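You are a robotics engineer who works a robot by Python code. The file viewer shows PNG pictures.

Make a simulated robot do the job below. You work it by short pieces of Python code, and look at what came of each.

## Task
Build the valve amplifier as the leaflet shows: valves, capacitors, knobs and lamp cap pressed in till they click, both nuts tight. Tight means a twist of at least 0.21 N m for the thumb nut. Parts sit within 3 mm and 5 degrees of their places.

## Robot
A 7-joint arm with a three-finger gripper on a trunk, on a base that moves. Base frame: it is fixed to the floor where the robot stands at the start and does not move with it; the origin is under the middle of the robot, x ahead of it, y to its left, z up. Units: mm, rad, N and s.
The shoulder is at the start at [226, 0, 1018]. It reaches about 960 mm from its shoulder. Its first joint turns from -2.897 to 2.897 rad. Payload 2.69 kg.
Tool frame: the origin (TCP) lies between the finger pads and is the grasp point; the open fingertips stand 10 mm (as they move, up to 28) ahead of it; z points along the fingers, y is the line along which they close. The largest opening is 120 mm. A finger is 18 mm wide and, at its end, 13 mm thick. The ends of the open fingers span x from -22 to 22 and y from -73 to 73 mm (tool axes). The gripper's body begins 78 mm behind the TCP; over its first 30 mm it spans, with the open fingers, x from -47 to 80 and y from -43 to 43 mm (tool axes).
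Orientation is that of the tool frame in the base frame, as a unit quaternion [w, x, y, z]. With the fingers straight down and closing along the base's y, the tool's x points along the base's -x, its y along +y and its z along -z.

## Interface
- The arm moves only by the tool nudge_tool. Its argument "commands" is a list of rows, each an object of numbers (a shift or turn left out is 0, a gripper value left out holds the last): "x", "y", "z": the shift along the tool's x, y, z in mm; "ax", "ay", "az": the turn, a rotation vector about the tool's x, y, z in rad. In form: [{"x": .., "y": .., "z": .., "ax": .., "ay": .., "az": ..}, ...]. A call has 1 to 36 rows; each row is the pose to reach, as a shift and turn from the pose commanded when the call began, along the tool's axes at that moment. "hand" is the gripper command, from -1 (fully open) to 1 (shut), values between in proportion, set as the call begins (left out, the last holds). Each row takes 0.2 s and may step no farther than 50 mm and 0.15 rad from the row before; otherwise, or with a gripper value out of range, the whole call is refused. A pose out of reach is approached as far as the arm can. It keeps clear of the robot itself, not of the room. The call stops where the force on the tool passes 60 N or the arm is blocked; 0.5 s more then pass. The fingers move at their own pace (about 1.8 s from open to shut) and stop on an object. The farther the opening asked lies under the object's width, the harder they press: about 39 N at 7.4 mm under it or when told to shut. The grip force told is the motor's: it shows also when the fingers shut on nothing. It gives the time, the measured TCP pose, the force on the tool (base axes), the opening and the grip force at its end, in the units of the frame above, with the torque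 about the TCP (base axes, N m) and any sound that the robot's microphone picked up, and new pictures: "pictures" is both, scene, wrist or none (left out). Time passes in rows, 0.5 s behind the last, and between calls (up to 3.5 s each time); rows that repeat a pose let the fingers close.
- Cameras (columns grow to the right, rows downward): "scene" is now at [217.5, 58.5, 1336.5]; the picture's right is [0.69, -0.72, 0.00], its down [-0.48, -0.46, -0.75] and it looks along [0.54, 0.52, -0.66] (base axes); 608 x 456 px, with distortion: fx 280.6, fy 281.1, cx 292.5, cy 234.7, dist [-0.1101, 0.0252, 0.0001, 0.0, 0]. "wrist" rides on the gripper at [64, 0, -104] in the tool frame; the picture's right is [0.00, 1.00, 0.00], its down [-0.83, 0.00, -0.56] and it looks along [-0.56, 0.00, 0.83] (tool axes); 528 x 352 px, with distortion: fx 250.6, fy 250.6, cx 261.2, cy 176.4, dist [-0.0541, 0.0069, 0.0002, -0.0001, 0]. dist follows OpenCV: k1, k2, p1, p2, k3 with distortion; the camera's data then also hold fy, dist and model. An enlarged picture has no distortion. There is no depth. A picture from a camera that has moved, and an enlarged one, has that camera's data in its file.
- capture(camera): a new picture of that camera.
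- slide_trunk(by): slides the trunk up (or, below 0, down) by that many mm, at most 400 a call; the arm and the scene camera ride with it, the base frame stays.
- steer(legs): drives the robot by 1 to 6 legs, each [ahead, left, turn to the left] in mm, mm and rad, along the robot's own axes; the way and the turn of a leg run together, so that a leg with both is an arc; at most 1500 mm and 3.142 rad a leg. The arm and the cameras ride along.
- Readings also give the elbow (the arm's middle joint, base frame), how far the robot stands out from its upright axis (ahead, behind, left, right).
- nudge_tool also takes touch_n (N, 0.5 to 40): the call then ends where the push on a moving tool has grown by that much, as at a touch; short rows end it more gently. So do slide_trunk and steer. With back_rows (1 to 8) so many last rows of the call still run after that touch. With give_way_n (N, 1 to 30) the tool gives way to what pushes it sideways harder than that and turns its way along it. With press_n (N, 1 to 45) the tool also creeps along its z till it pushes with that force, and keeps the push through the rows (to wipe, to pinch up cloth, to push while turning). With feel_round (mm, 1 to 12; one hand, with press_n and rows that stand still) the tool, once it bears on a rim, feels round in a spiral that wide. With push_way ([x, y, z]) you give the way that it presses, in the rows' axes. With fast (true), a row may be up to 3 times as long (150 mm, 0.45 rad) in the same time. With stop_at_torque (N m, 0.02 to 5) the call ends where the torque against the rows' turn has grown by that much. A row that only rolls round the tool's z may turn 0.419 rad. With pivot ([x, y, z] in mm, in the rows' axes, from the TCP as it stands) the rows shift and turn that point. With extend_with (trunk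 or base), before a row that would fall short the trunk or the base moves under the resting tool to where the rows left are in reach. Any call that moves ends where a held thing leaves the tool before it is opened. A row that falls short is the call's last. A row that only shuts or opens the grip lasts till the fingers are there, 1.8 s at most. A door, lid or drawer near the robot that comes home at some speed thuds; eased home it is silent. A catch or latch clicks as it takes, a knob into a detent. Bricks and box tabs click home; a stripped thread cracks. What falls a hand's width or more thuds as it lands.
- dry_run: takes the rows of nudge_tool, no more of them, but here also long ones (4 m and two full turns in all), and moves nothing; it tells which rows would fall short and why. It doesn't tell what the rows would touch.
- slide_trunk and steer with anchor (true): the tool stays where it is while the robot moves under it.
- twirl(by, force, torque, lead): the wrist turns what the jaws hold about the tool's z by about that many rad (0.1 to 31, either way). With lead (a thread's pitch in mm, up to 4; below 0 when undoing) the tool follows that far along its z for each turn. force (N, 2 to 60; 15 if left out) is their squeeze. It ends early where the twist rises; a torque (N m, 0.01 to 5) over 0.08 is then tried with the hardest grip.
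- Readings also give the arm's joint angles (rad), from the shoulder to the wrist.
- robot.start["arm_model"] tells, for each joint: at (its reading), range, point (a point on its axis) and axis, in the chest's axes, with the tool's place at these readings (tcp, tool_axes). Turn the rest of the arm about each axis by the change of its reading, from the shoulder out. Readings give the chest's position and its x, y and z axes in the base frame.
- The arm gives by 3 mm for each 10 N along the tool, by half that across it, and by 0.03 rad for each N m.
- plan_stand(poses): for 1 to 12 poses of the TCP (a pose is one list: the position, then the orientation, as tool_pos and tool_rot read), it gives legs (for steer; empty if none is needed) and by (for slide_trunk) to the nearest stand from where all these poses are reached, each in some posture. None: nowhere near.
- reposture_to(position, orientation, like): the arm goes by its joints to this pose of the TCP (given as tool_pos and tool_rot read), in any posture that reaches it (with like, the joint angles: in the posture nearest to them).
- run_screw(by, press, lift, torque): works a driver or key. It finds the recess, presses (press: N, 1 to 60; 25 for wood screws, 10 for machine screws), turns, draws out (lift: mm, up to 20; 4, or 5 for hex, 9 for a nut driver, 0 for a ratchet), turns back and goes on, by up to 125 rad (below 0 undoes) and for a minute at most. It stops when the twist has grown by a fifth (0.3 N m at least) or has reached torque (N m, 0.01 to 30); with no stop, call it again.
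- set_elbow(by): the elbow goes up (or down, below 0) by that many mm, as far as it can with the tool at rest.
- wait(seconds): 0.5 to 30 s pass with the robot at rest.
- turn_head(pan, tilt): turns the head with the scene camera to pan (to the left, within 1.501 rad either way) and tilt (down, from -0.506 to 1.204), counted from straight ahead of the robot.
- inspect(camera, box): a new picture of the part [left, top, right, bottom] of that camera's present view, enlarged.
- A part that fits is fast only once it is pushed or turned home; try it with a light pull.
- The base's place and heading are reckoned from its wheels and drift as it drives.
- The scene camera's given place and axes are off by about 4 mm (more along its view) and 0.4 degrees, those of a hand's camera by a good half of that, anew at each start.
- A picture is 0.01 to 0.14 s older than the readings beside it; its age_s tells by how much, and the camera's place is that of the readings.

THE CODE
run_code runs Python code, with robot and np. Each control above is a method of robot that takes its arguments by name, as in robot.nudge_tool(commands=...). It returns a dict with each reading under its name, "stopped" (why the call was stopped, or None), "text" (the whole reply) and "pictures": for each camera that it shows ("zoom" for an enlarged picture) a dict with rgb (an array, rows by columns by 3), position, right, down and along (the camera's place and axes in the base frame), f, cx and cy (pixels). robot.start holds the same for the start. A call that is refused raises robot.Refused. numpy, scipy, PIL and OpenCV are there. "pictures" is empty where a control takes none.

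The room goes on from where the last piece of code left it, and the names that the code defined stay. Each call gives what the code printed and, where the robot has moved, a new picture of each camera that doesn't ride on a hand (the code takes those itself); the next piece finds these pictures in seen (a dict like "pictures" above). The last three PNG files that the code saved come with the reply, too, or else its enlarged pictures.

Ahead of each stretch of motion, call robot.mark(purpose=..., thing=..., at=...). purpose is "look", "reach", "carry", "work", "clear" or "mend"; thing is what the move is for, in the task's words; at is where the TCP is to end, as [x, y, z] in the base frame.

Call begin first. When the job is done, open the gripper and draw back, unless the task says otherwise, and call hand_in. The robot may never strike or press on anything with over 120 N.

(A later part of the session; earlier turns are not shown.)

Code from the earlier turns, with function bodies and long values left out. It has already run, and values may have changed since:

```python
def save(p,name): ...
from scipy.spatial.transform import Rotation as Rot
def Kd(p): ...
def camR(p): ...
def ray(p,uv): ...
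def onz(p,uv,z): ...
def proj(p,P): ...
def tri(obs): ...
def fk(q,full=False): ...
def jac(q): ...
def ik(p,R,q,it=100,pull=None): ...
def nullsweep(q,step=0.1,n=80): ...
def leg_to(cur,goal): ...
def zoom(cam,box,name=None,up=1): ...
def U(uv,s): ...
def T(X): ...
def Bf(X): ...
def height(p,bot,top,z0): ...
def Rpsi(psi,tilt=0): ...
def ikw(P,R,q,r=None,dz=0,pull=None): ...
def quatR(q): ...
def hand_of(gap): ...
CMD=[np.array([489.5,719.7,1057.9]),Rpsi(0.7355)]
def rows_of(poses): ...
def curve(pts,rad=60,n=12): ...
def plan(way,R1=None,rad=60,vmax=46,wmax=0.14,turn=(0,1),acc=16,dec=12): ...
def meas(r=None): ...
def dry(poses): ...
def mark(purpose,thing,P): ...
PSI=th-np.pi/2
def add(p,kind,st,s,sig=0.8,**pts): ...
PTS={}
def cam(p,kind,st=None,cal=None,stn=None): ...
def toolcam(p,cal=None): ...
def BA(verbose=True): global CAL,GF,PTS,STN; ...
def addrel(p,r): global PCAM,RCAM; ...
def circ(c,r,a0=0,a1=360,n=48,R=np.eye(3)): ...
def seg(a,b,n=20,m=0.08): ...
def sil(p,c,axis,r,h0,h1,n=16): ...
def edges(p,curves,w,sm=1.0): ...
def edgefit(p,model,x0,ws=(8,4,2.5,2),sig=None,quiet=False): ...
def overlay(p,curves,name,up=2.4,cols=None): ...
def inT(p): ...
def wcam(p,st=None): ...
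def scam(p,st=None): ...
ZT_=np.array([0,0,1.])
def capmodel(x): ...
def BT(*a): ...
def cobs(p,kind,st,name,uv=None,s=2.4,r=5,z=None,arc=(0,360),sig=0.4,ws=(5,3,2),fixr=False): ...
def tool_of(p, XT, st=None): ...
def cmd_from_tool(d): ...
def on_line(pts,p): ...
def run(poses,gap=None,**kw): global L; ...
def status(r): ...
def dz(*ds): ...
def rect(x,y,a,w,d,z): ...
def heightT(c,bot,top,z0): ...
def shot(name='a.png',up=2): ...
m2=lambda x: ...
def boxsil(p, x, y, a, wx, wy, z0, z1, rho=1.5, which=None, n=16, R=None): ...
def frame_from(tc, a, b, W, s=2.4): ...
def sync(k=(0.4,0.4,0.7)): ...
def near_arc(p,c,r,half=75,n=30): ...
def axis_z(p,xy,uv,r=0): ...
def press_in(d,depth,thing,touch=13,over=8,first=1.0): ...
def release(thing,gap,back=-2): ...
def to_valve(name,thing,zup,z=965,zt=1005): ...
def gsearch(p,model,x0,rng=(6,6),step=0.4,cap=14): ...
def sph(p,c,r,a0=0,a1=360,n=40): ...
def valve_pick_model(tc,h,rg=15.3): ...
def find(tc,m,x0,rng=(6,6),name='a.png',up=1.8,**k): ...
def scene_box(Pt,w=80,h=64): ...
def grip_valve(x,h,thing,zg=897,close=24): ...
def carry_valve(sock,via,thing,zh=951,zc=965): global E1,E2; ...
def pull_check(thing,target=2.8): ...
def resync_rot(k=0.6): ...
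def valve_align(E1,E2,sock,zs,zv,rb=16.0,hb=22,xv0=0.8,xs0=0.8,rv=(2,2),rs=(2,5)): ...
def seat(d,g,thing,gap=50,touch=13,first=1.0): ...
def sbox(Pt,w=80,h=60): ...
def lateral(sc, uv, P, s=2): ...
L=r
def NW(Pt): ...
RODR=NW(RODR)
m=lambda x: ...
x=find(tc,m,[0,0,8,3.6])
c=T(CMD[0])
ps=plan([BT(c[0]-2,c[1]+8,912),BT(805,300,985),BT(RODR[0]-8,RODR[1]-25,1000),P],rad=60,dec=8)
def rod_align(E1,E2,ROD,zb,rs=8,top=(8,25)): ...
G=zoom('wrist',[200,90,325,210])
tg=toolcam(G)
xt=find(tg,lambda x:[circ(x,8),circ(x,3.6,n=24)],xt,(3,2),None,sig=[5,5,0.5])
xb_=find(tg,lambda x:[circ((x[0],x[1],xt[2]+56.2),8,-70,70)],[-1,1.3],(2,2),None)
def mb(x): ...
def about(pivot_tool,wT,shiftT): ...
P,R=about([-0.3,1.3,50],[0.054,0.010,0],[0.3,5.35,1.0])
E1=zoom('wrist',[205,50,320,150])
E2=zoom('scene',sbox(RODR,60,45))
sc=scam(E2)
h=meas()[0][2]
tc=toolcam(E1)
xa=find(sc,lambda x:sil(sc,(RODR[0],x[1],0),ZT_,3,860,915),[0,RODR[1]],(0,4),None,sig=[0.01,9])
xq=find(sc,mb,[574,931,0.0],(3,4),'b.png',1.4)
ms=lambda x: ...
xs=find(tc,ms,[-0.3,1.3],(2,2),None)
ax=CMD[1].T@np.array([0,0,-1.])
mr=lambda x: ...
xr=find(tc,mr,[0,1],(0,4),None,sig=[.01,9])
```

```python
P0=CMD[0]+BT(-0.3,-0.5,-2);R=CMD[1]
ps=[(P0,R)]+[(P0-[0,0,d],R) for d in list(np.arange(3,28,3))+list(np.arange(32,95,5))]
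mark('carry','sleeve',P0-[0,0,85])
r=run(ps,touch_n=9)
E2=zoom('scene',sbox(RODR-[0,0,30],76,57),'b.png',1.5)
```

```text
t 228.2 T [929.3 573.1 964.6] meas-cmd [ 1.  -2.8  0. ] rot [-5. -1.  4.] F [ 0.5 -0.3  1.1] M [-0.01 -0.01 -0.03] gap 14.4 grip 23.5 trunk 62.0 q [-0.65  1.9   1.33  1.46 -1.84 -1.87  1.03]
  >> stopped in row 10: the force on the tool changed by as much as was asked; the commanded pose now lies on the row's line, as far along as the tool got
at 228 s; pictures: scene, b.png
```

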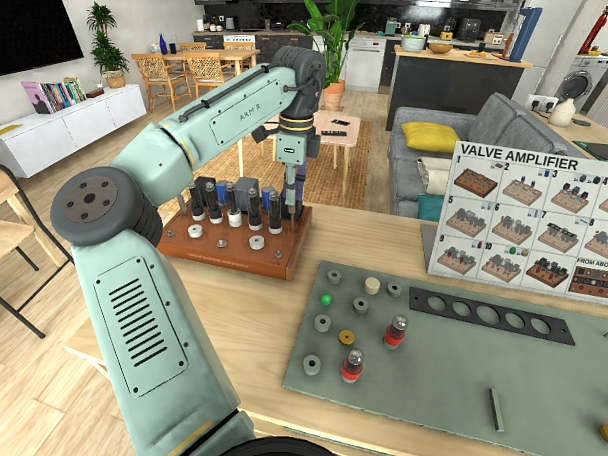

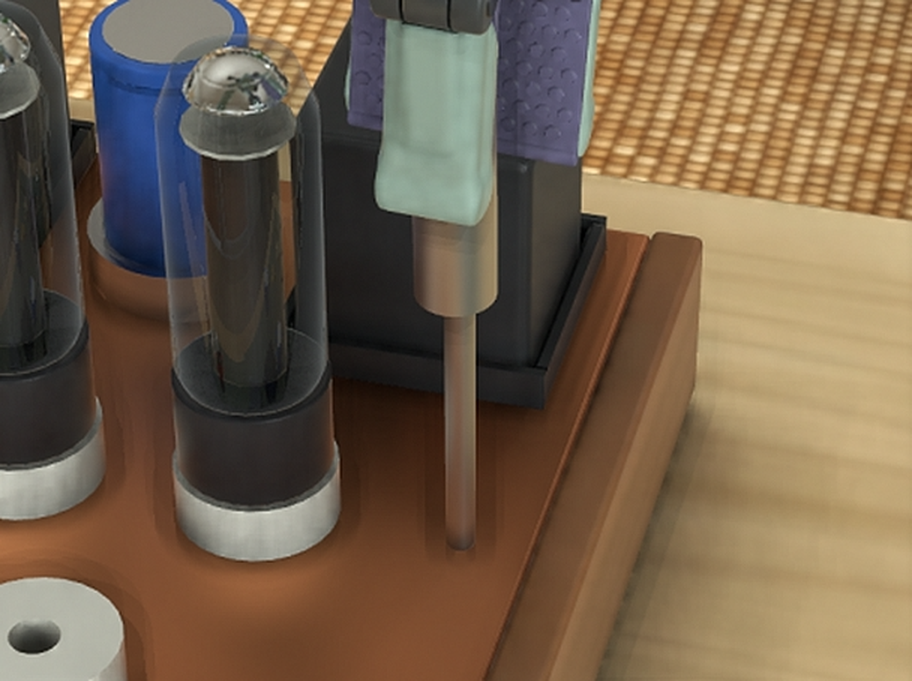

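```python
E1=zoom('wrist',[220,70,305,135]);tc=toolcam(E1)
mr=lambda x:sil(tc,(-0.3,x[1],50),ax,3,14,60,24)
xr=find(tc,mr,[0,1],(0,3),'a.png',1.4,sig=[.01,9]);dy=xr[1]-1.28;print('dy',dy)
P0=CMD[0]+BT(np.clip(dy,-1,1),-1.0,1.5);R=CMD[1]
ps=[(P0,R),(P0,R)]+[(P0-[0,0,d],R) for d in [2,4,6,9]+list(np.arange(13,74,5))]
mark('carry','sleeve',P0-[0,0,66])
r=run(ps,touch_n=9)
E2=zoom('scene',sbox(RODR-[0,0,30],76,57),'b.png',1.5)
```

```text
fit [0.   1.55] inl 36/48 med 0.29
dy 0.27017608033877916
t 230.1 T [930.  574.1 963.8] meas-cmd [ 1.4 -0.8  0. ] rot [-6.  1.  4.] F [-0.9 -0.3 -0.2] M [-0.01  0.   -0.01] gap 14.4 grip 23.8 trunk 62.0 q [-0.64  1.89  1.33  1.46 -1.83 -1.87  1.03]
  >> stopped in row 7: the force on the tool changed by as much as was asked; the commanded pose now lies on the row's line, as far along as the tool got
at 230 s; pictures: scene, a.png, b.png
```

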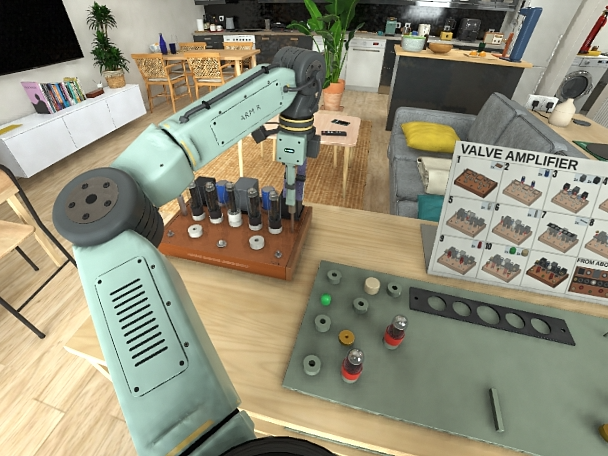

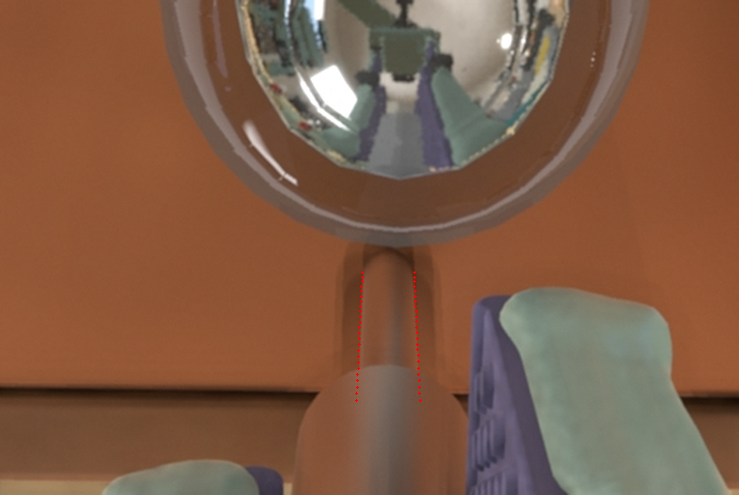

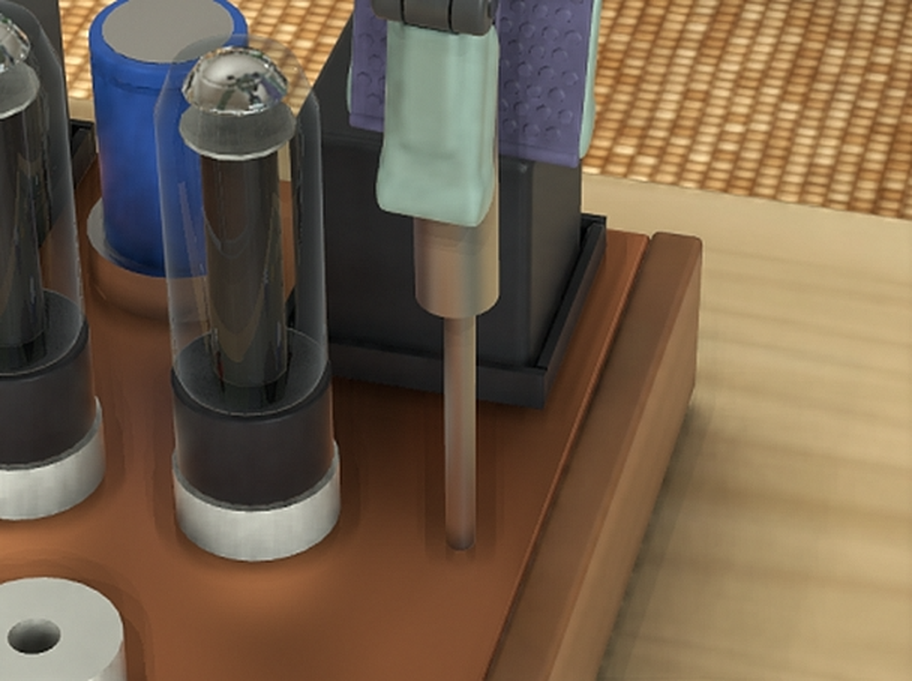

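```python
P0=CMD[0]+BT(0,-0.6,0);R=CMD[1]
ps=[(P0,R)]+[(P0-[0,0,d],R) for d in [2,5,8]+list(np.arange(12,74,5))]
mark('carry','sleeve',P0-[0,0,64])
r=run(ps,touch_n=8)
E2=zoom('scene',sbox(RODR-[0,0,30],76,57),'b.png',1.5)
```

```text
t 234.1 T [927.3 574.  901.6] meas-cmd [-1.3 -0.3  0. ] rot [-4. -2.  2.] F [ 1.3 -0.5  1.3] M [ 0.02 -0.09 -0.01] gap 14.4 grip 23.6 trunk 61.0 q [-0.67  1.79  1.38  1.57 -1.76 -1.79  0.99]
  >> stopped in row 17: the force on the tool changed by as much as was asked; the commanded pose now lies on the row's line, as far along as the tool got
at 234 s; pictures: scene, b.png
```

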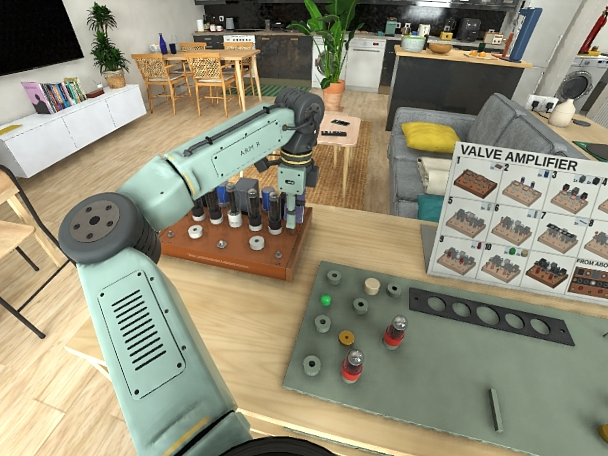

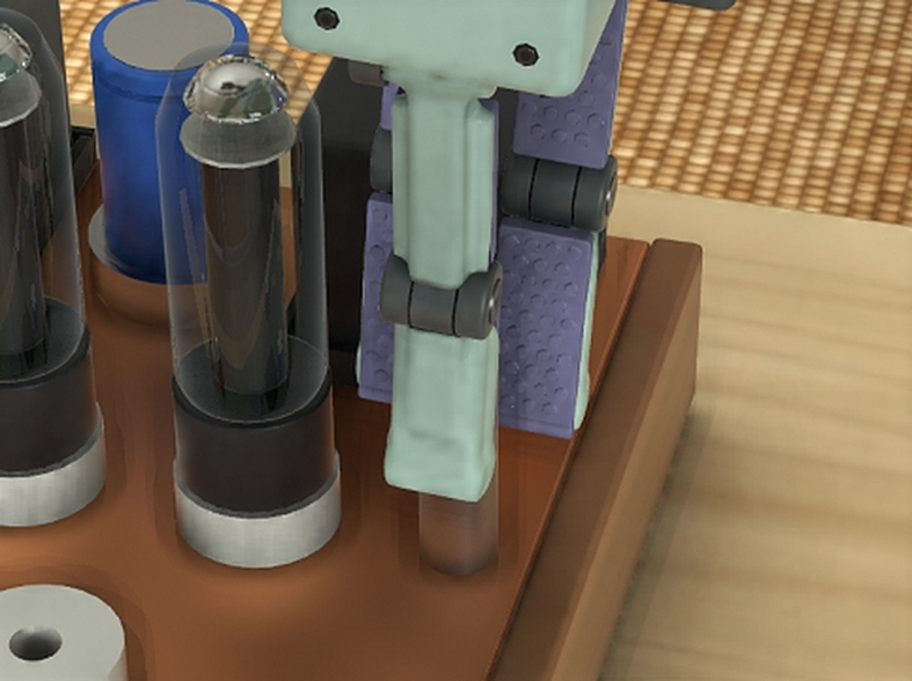

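```python
release('sleeve',34)
a,b=T(PTS['ph0']),T(PTS['ph1']);u=(a-b)/np.linalg.norm(a-b);pc=(a+b)/2;yaw=-np.arctan2(u[0],u[1]);gp=pc-53.7*u;print(pc,yaw,gp,np.linalg.norm(a-b))
c=T(CMD[0]);P=BT(gp[0],gp[1],890)
up=plan([BT(c[0],c[1],975),BT(830,420,975),BT(gp[0],gp[1]+30,925),P],Rpsi(PSI+yaw),rad=40,turn=(0.12,0.9));print(len(up));dry(up)
mark('reach','retaining plate',P)
r=run(up);sync()
p=shot('a.png');PL1=zoom('wrist',[150,0,380,200],'b.png',2.4)
```

```text
t 234.8 T [928.  574.3 900.6] meas-cmd [-0.6 -0.1 -1. ] rot [-4. -2.  2.] F [0.2 0.  0.6] M [-0.01 -0.01 -0.02] gap 33.6 grip 0.1 trunk 61.0 q [-0.67  1.79  1.38  1.57 -1.76 -1.79  0.99]
[821.12 131.19 814.83] -0.04519385008445271 [818.69  77.54 814.82] 295.4717891652307
17
every row is in reach
t 238.9 T [816.6  77.2 891.8] meas-cmd [-2.  -0.4  1.8] rot [-6. -2.  1.] F [ 0.7  0.4 -0.4] M [-0.04 -0.06 -0.01] gap 33.6 grip 0.2 trunk 61.0 q [ 0.29  1.88  1.5   1.52 -1.88 -1.64  0.14]
at 239 s; pictures: scene, a.png, b.png
```

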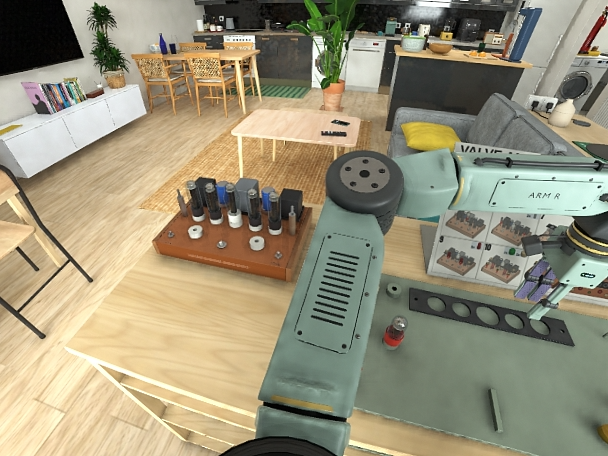

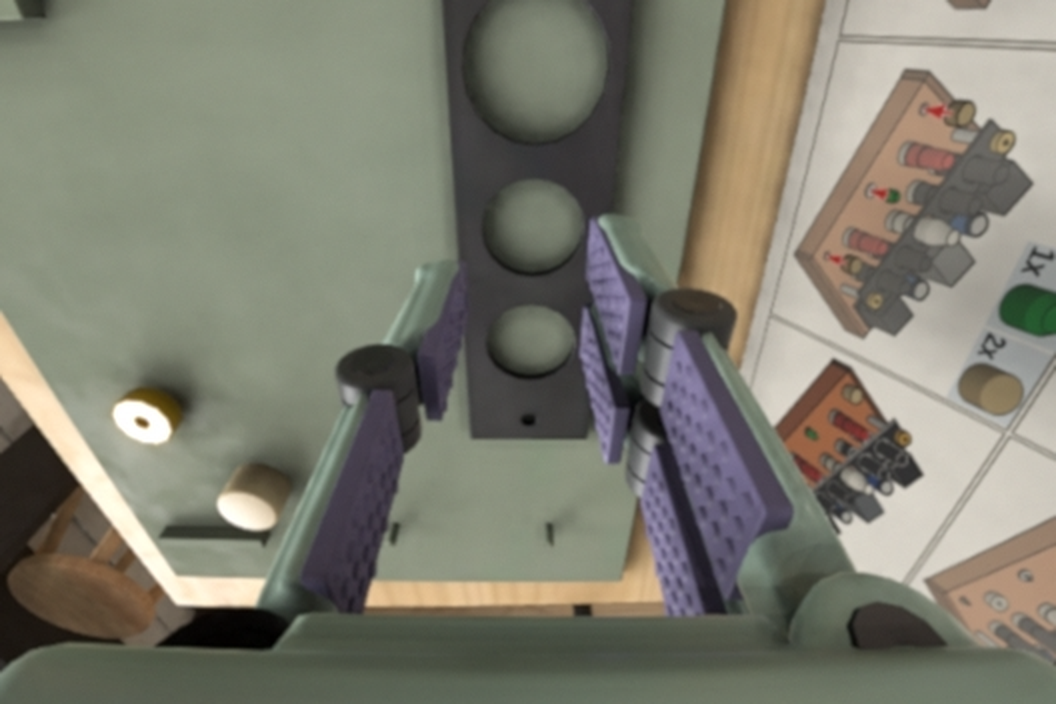

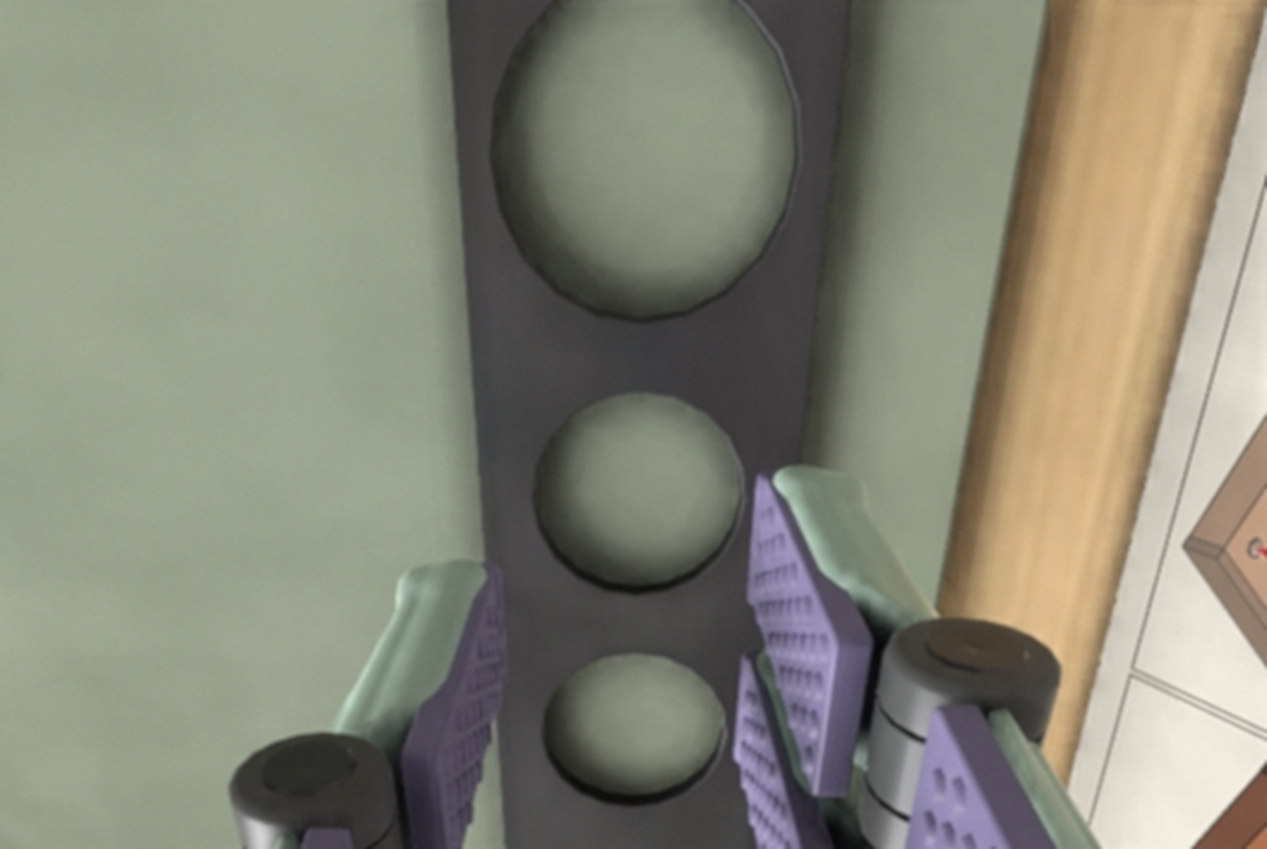

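```python
tc=toolcam(PL1);h=CMD[0][2];zp=h-815
def plate_model(x,z,part=None):
    c,s=np.cos(x[2]),np.sin(x[2]);Rz=np.array([[c,-s,0],[s,c,0],[0,0,1]]);o=np.array([x[0],x[1],z])
    cs=[seg((10,-x[3]/2,0),(68,-x[3]/2,0)),seg((10,x[3]/2,0),(68,x[3]/2,0)),circ((53.9,0,0),x[5],100,260),circ((0,0,0),x[4],-80,80),circ((0,0,0),x[4],140,220,12),circ((-50.9,0,0),x[4],-80,80)]
    return [c_@Rz.T+o for c_ in cs]
x=find(tc,lambda x:plate_model(x,zp),[0,2,0,57.5,18.3,22.8],(4,4),'a.png');print(x[2])
R=CMD[1]@Rot.from_rotvec([0,0,x[2]]).as_matrix();P=cmd_from_tool([x[0],x[1],h-842]);mark('reach','retaining plate',P-[0,0,7])
r=run(plan([P],R,vmax=18,dec=5),gap=68)
r=run(dz(-2,-4,-6,-8,-10,-12),touch_n=3)
PL2=zoom('wrist',[150,40,380,220],'b.png',2.4)
```

```text
fit [ 0.33  2.52 -0.   57.09 19.01 22.66] inl 168/196 med 0.26
-0.0005856891776998424
t 240.4 T [819.5  74.9 844.5] meas-cmd [-0.9 -2.7  2.5] rot [-6. -2.  0.] F [ 1.1 -1.2  0. ] M [-0.04  0.01 -0.01] gap 67.6 grip 0.1 trunk 61.0 q [ 0.29  1.82  1.56  1.55 -1.83 -1.58  0.13]
t 242.1 T [819.9  75.2 834.3] meas-cmd [-0.5 -2.4  0. ] rot [-4. -0.  2.] F [ 0.1  0.3 -0.4] M [-0.02 -0.01  0.  ] gap 67.6 grip 0.4 trunk 61.0 q [ 0.29  1.81  1.57  1.56 -1.81 -1.57  0.12]
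  >> stopped in row 6: the force on the tool changed by as much as was asked; the commanded pose now lies on the row's line, as far along as the tool got
at 242 s; pictures: scene, a.png, b.png
```

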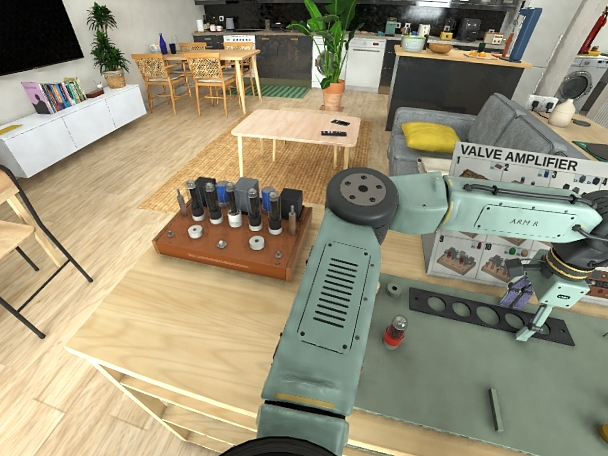

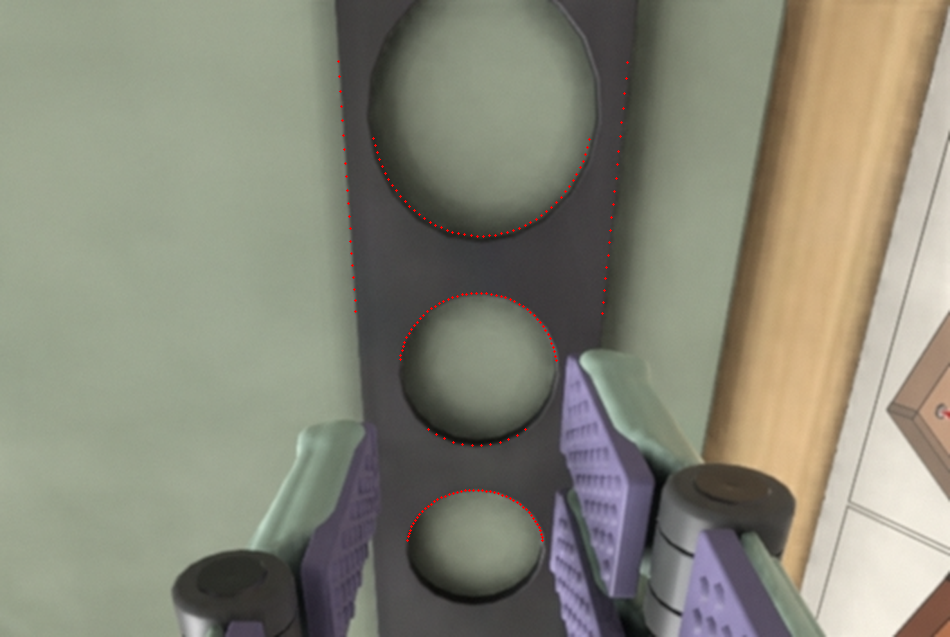

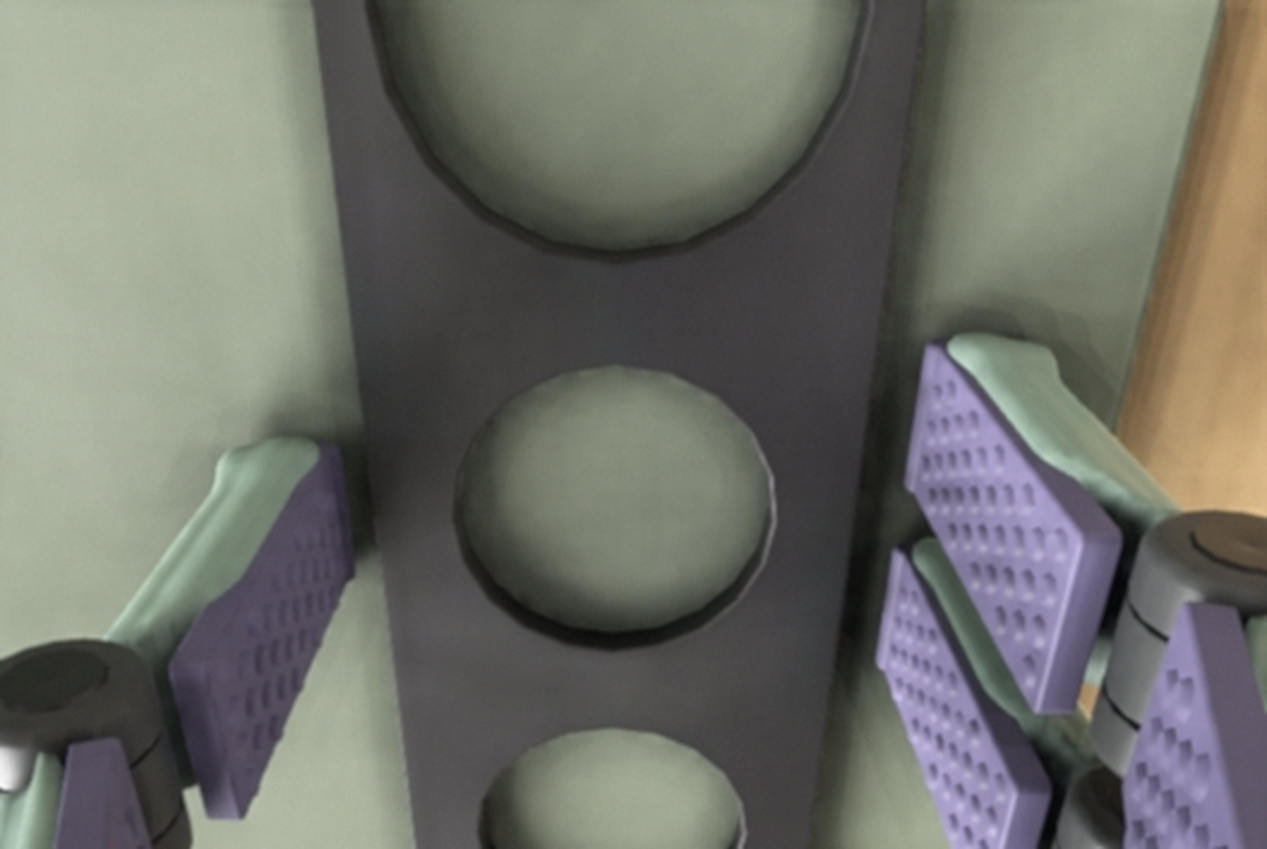

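```python
P=cmd_from_tool([0,-1.0,-1.3]);mark('reach','retaining plate',P)
r=run([(P,CMD[1])]*5,gap=42)
PL2=zoom('wrist',[150,40,380,220],'c.png',1.6)
mark('carry','retaining plate',CMD[0]+[0,0,30])
r=run(plan([CMD[0]+[0,0,30]],vmax=14,acc=3,dec=6)+dz(30,30))
PL3=zoom('wrist',[130,0,400,290],'b.png',2.4);addrel(PL3,L)
E2=zoom('scene',[400,255,590,360],'a.png',2)
```

```text
t 243.2 T [819.5  75.6 834.9] meas-cmd [ 0.1 -2.  -0.7] rot [-5. -3.  2.] F [-0.  -0.2  0.4] M [-0.08  0.04 -0.01] gap 57.9 grip 39.3 trunk 61.0 q [ 0.29  1.81  1.57  1.56 -1.81 -1.57  0.12]
t 244.7 T [818.9  76.2 867.1] meas-cmd [-0.5 -1.5  1.5] rot [-9. -1.  2.] F [ 0.  -0.1 -1.1] M [-0.1   0.01  0.03] gap 57.9 grip 38.7 trunk 61.0 q [ 0.29  1.84  1.52  1.54 -1.84 -1.62  0.13]
at 245 s; pictures: scene, c.png, b.png, a.png
```

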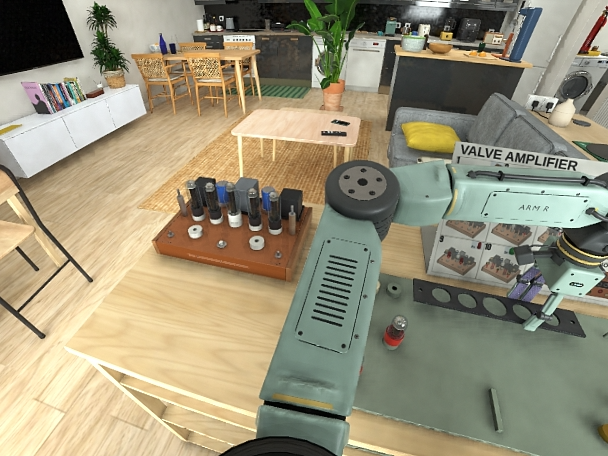

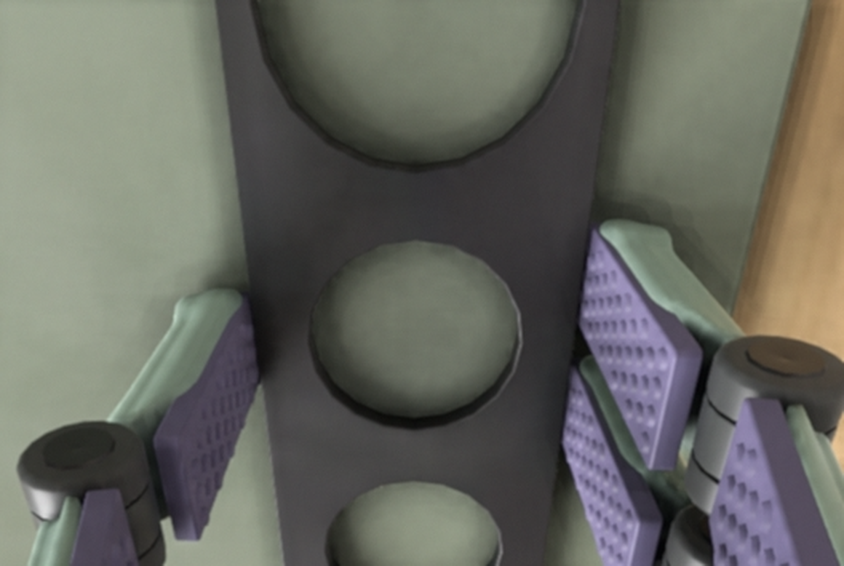

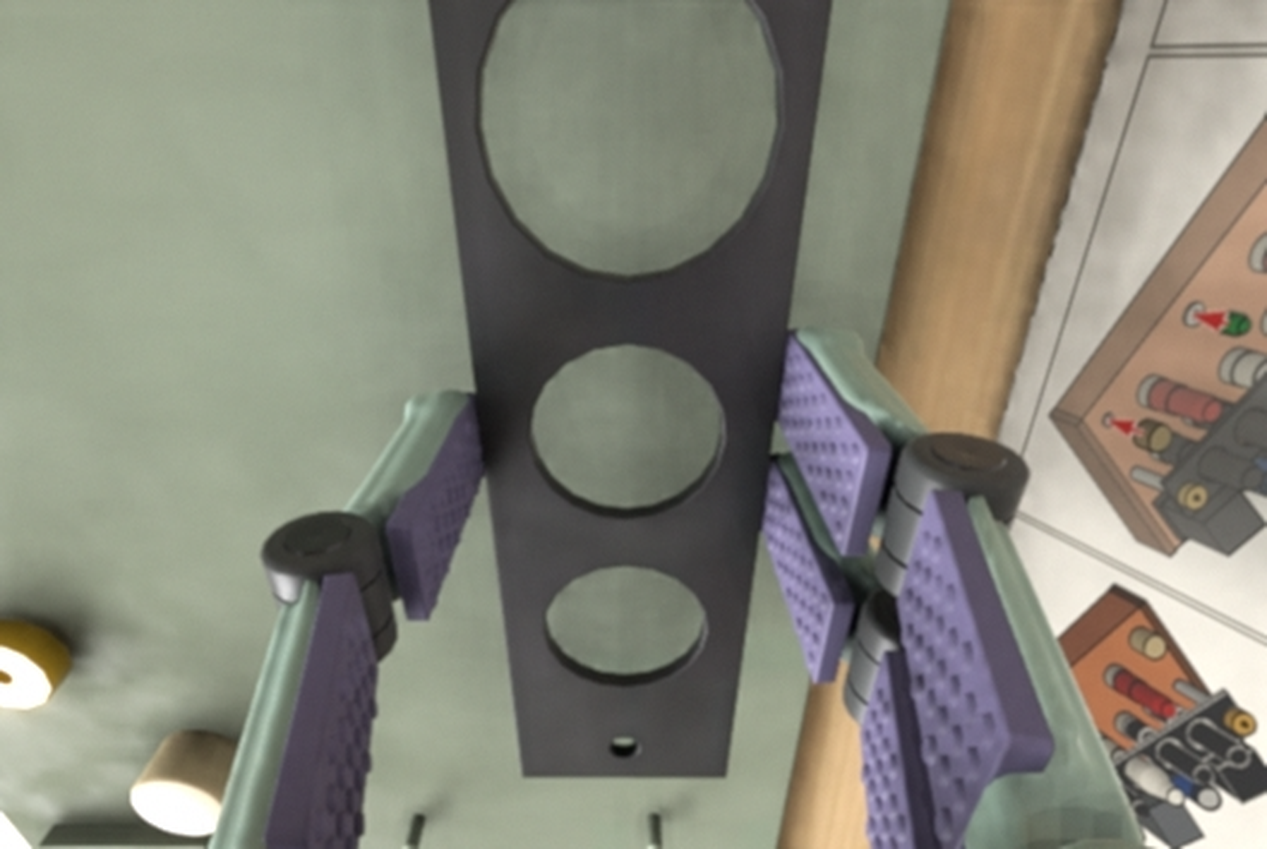

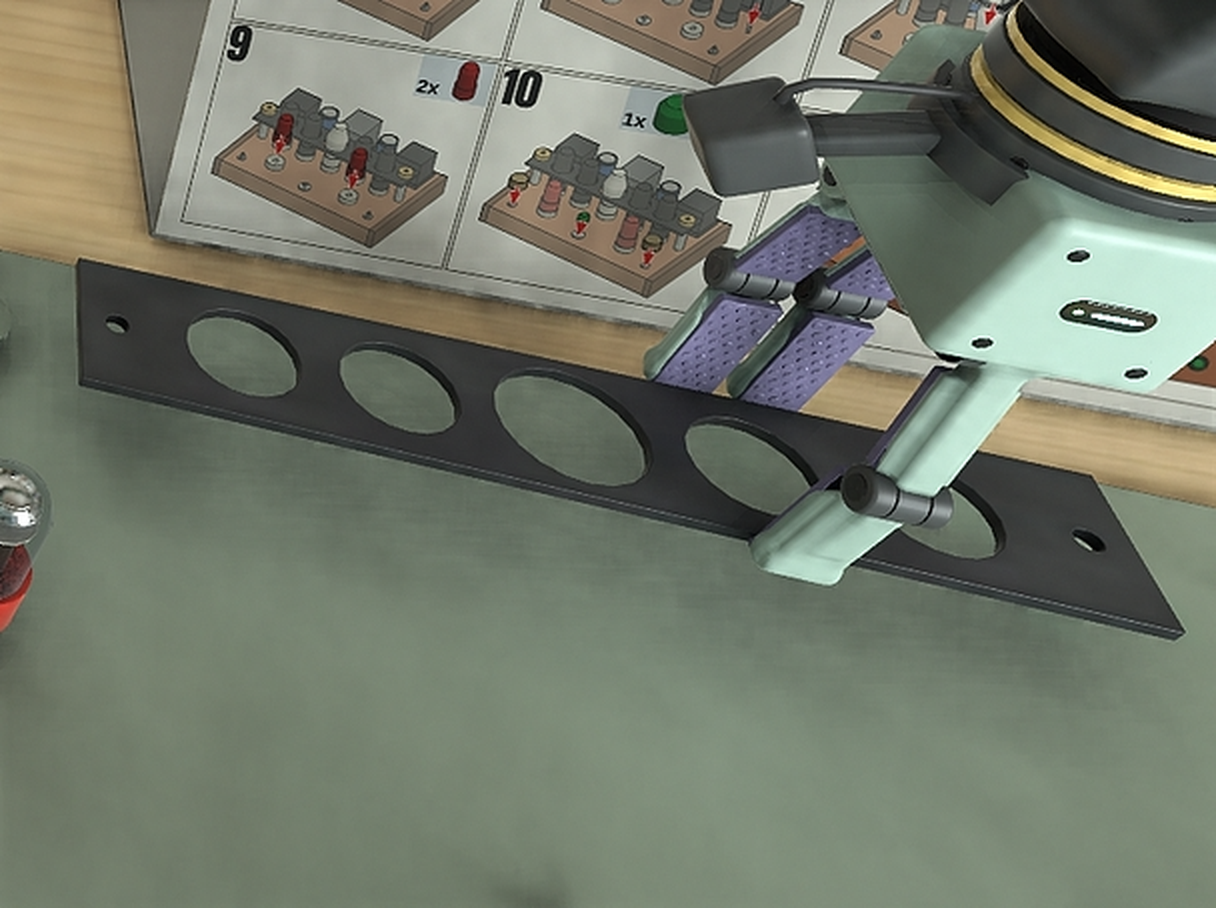

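```python
def plate6(x,cs):
    Rm=Rot.from_rotvec(np.array(x[3:6])/1000).as_matrix();return [c_@Rm.T+np.array(x[:3]) for c_ in cs]
PW=[seg((15,-28.8,0),(68,-28.8,0)),seg((26,28.8,0),(68,28.8,0)),seg((-20,-28.8,0),(-107,-28.8,0)),seg((-30,28.8,0),(-107,28.8,0)),seg((-107,-28,0),(-107,28,0)),circ((54,0,4),23,80,280),circ((0,0,0),19,-60,60,30),circ((0,0,4),19,120,240,30),circ((-51,0,0),19,-60,60,30),circ((-51,0,4),19,120,240,30)]
tc=toolcam(PL3);xp=find(tc,lambda x:plate6(x,PW),[1.5,0,20.5,0,0,0],(4,2),'a.png',sig=[5,5,5,20,30,20])
xp=edgefit(tc,lambda x:plate6(x,PW),xp,ws=(2.5,2));overlay(tc,plate6(xp,PW),'a.png',1.8)
tc=toolcam(PL2);xq=find(tc,lambda x:plate6(x,[seg((15,-28.8,0),(50,-28.8,0)),seg((26,28.8,0),(50,28.8,0)),circ((54,0,4),23,100,260)]+PW[6:9]),[1.5,0,20.5,0,0,0],(4,2),None,sig=[5,5,5,20,30,20])
```

```text
fit [ 1.4   0.02 20.6   5.95  7.47 -2.33] inl 266/268 med 0.17
   fit [ 1.41  0.02 20.61  6.91  7.36 -2.37] inl 267/268 med 0.24
   fit [ 1.12 -0.04 21.12  4.39  6.89 -3.49] inl 157/178 med 0.37
at 245 s; pictures: a.png
```

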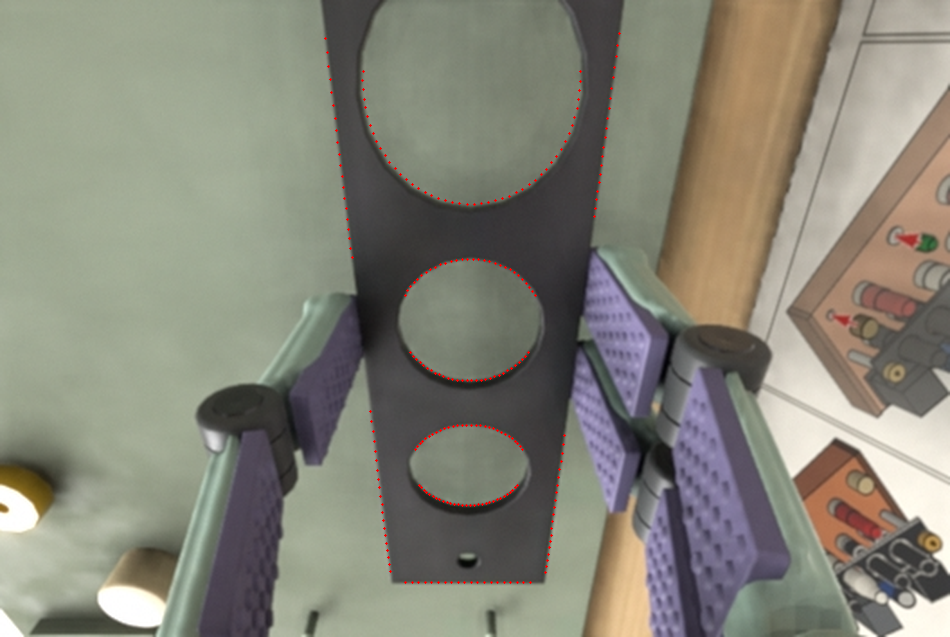

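```python
c=T(CMD[0]);P=BT(928.6,667.1,999);R=Rot.from_rotvec(Bf([0.003,0,0])).as_matrix()@Rpsi(PSI-0.002)
ps=plan([BT(c[0]-4,c[1]+10,985),BT(830,420,1015),BT(922,650,1012),P],R,rad=70,vmax=38,acc=6,dec=6,turn=(0.15,0.8));print(len(ps));dry(ps)
mark('carry','retaining plate',P);r=run(ps)
PL3=zoom('wrist',[130,0,400,290],'b.png',2.4);addrel(PL3,L)
E2=zoom('scene',[160,150,320,260],'a.png',2)
```

```text
25
every row is in reach
t 250.1 T [930.7 667.8 996.9] meas-cmd [ 2.1  0.7 -2.1] rot [-1.  4. -2.] F [-0.2 -0.2 -1.9] M [-0.12  0.    0.  ] gap 57.9 grip 38.8 trunk 61.0 q [-0.71  1.88  1.28  1.25 -1.8  -1.94  1.3 ]
at 250 s; pictures: scene, b.png, a.png
```

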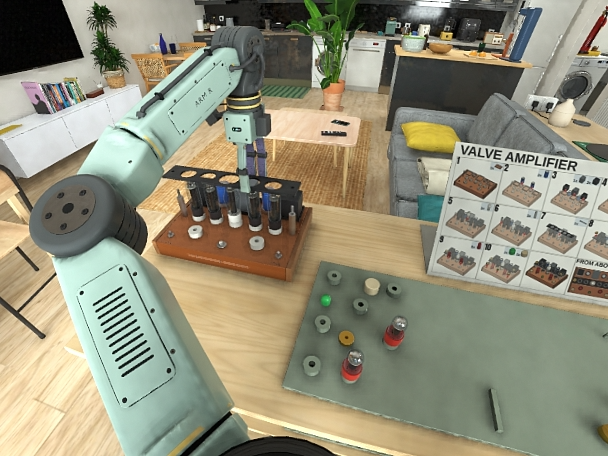

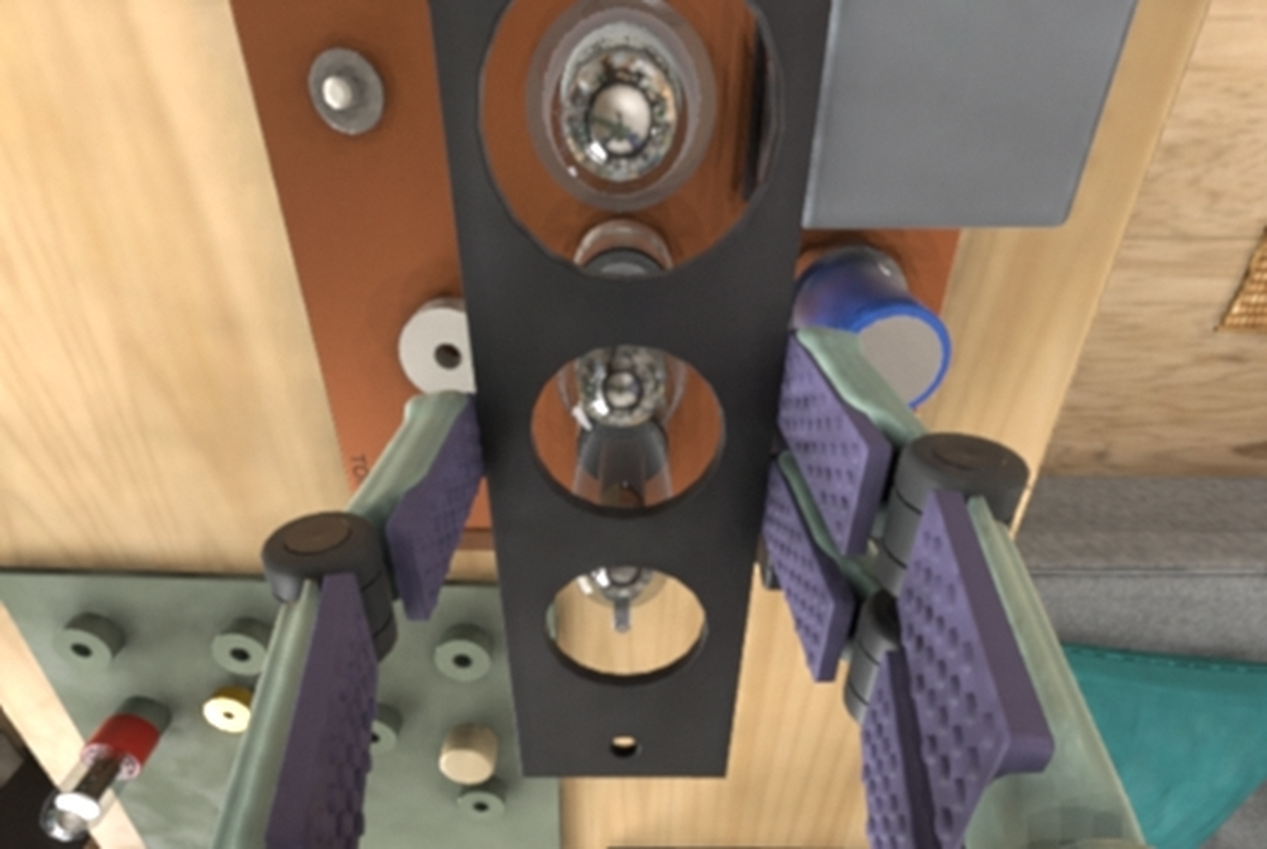

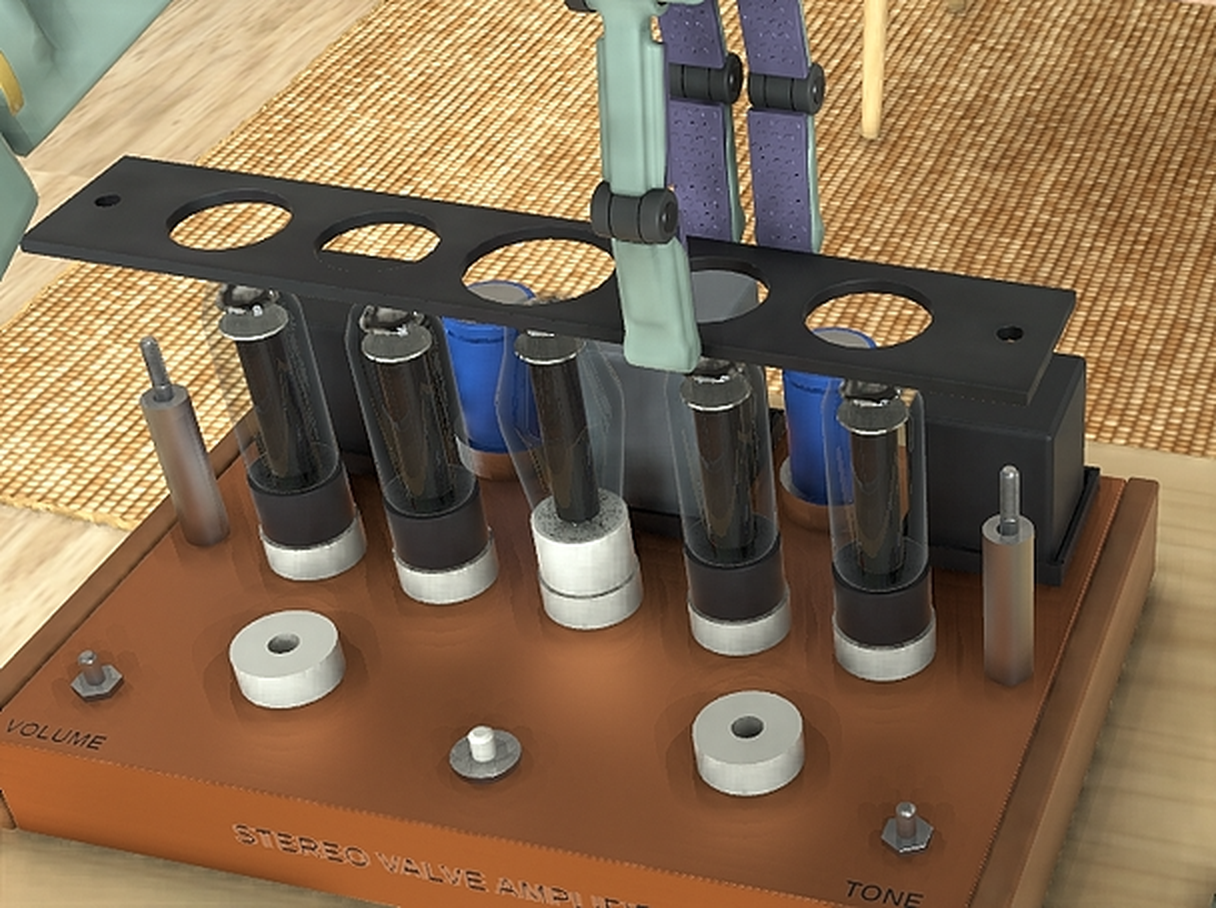

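```python
tc=toolcam(PL3);h=meas()[0][2]
xp=edgefit(tc,lambda x:plate6(x,PW[2:5]+PW[6:]),xp,ws=(2.5,2),sig=[1,1,1,5,5,5])
xv=find(tc,lambda x:[circ((x[0],x[1],h-924),20,40,320)],[55,-1,0][:2],(3,3),None)
print('rect in tool',xv,'hole',plate6(xp,[np.array([[54,0,0.]])])[0][0],'rod top',onz(tc,U((622,626),2.4),h-926.7),'hole',plate6(xp,[np.array([[-94,0,0.]])])[0][0])
sc=scam(E2)
for uvh,uvr in (((107,201),(149,341)),((1009,333),(1010,469))):
    print([ (onz(sc,U(uvh,2),z)-onz(sc,U(uvr,2),926.7))[:2].round(1) for z in (h-22.5,h-20.6,h-18.5)])
```

```text
fit [ 1.34  0.01 20.92  7.11  3.55 -2.2 ] inl 180/180 med 0.04
   fit [53.93 -1.15] inl 31/48 med 0.34
rect in tool [53.93 -1.15] hole [55.34 -0.1  20.73] rod top [-92.79  -0.61  70.2 ] hole [-92.66   0.22  21.26]
[array([5.9, 4. ]), array([2.9, 1.5]), array([-0.4, -1.4])]
[array([0.5, 0.4]), array([-2.4, -0.4]), array([-5.7, -1.3])]
at 250 s; pictures: none, as the robot has not moved
```

```python
P,R=about([55,0,23],[-0.007,0,0],[-0.9,-0.4,-(h-957.5)])
mark('carry','retaining plate',P)
P1=P+[0,0,h-957.5-4]
r=run([(P1,R)]+[(P1+(P-P1)*k/7,R) for k in range(1,8)],touch_n=4)
PL3=zoom('wrist',[190,0,335,270],'b.png',2.4);PL4=zoom('wrist',[222,205,302,270],'c.png',1.6)
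E2=zoom('scene',[160,165,320,260],'a.png',2)
```

```text
t 252.1 T [929.5 667.1 956.6] meas-cmd [ 1.8  0.2 -3.4] rot [-6.  0. -2.] F [ 0.9 -0.  -2. ] M [-0.09  0.01  0.02] gap 57.9 grip 39.1 trunk 61.0 q [-0.76  1.86  1.35  1.34 -1.83 -1.84  1.28]
at 252 s; pictures: scene, b.png, c.png, a.png
```

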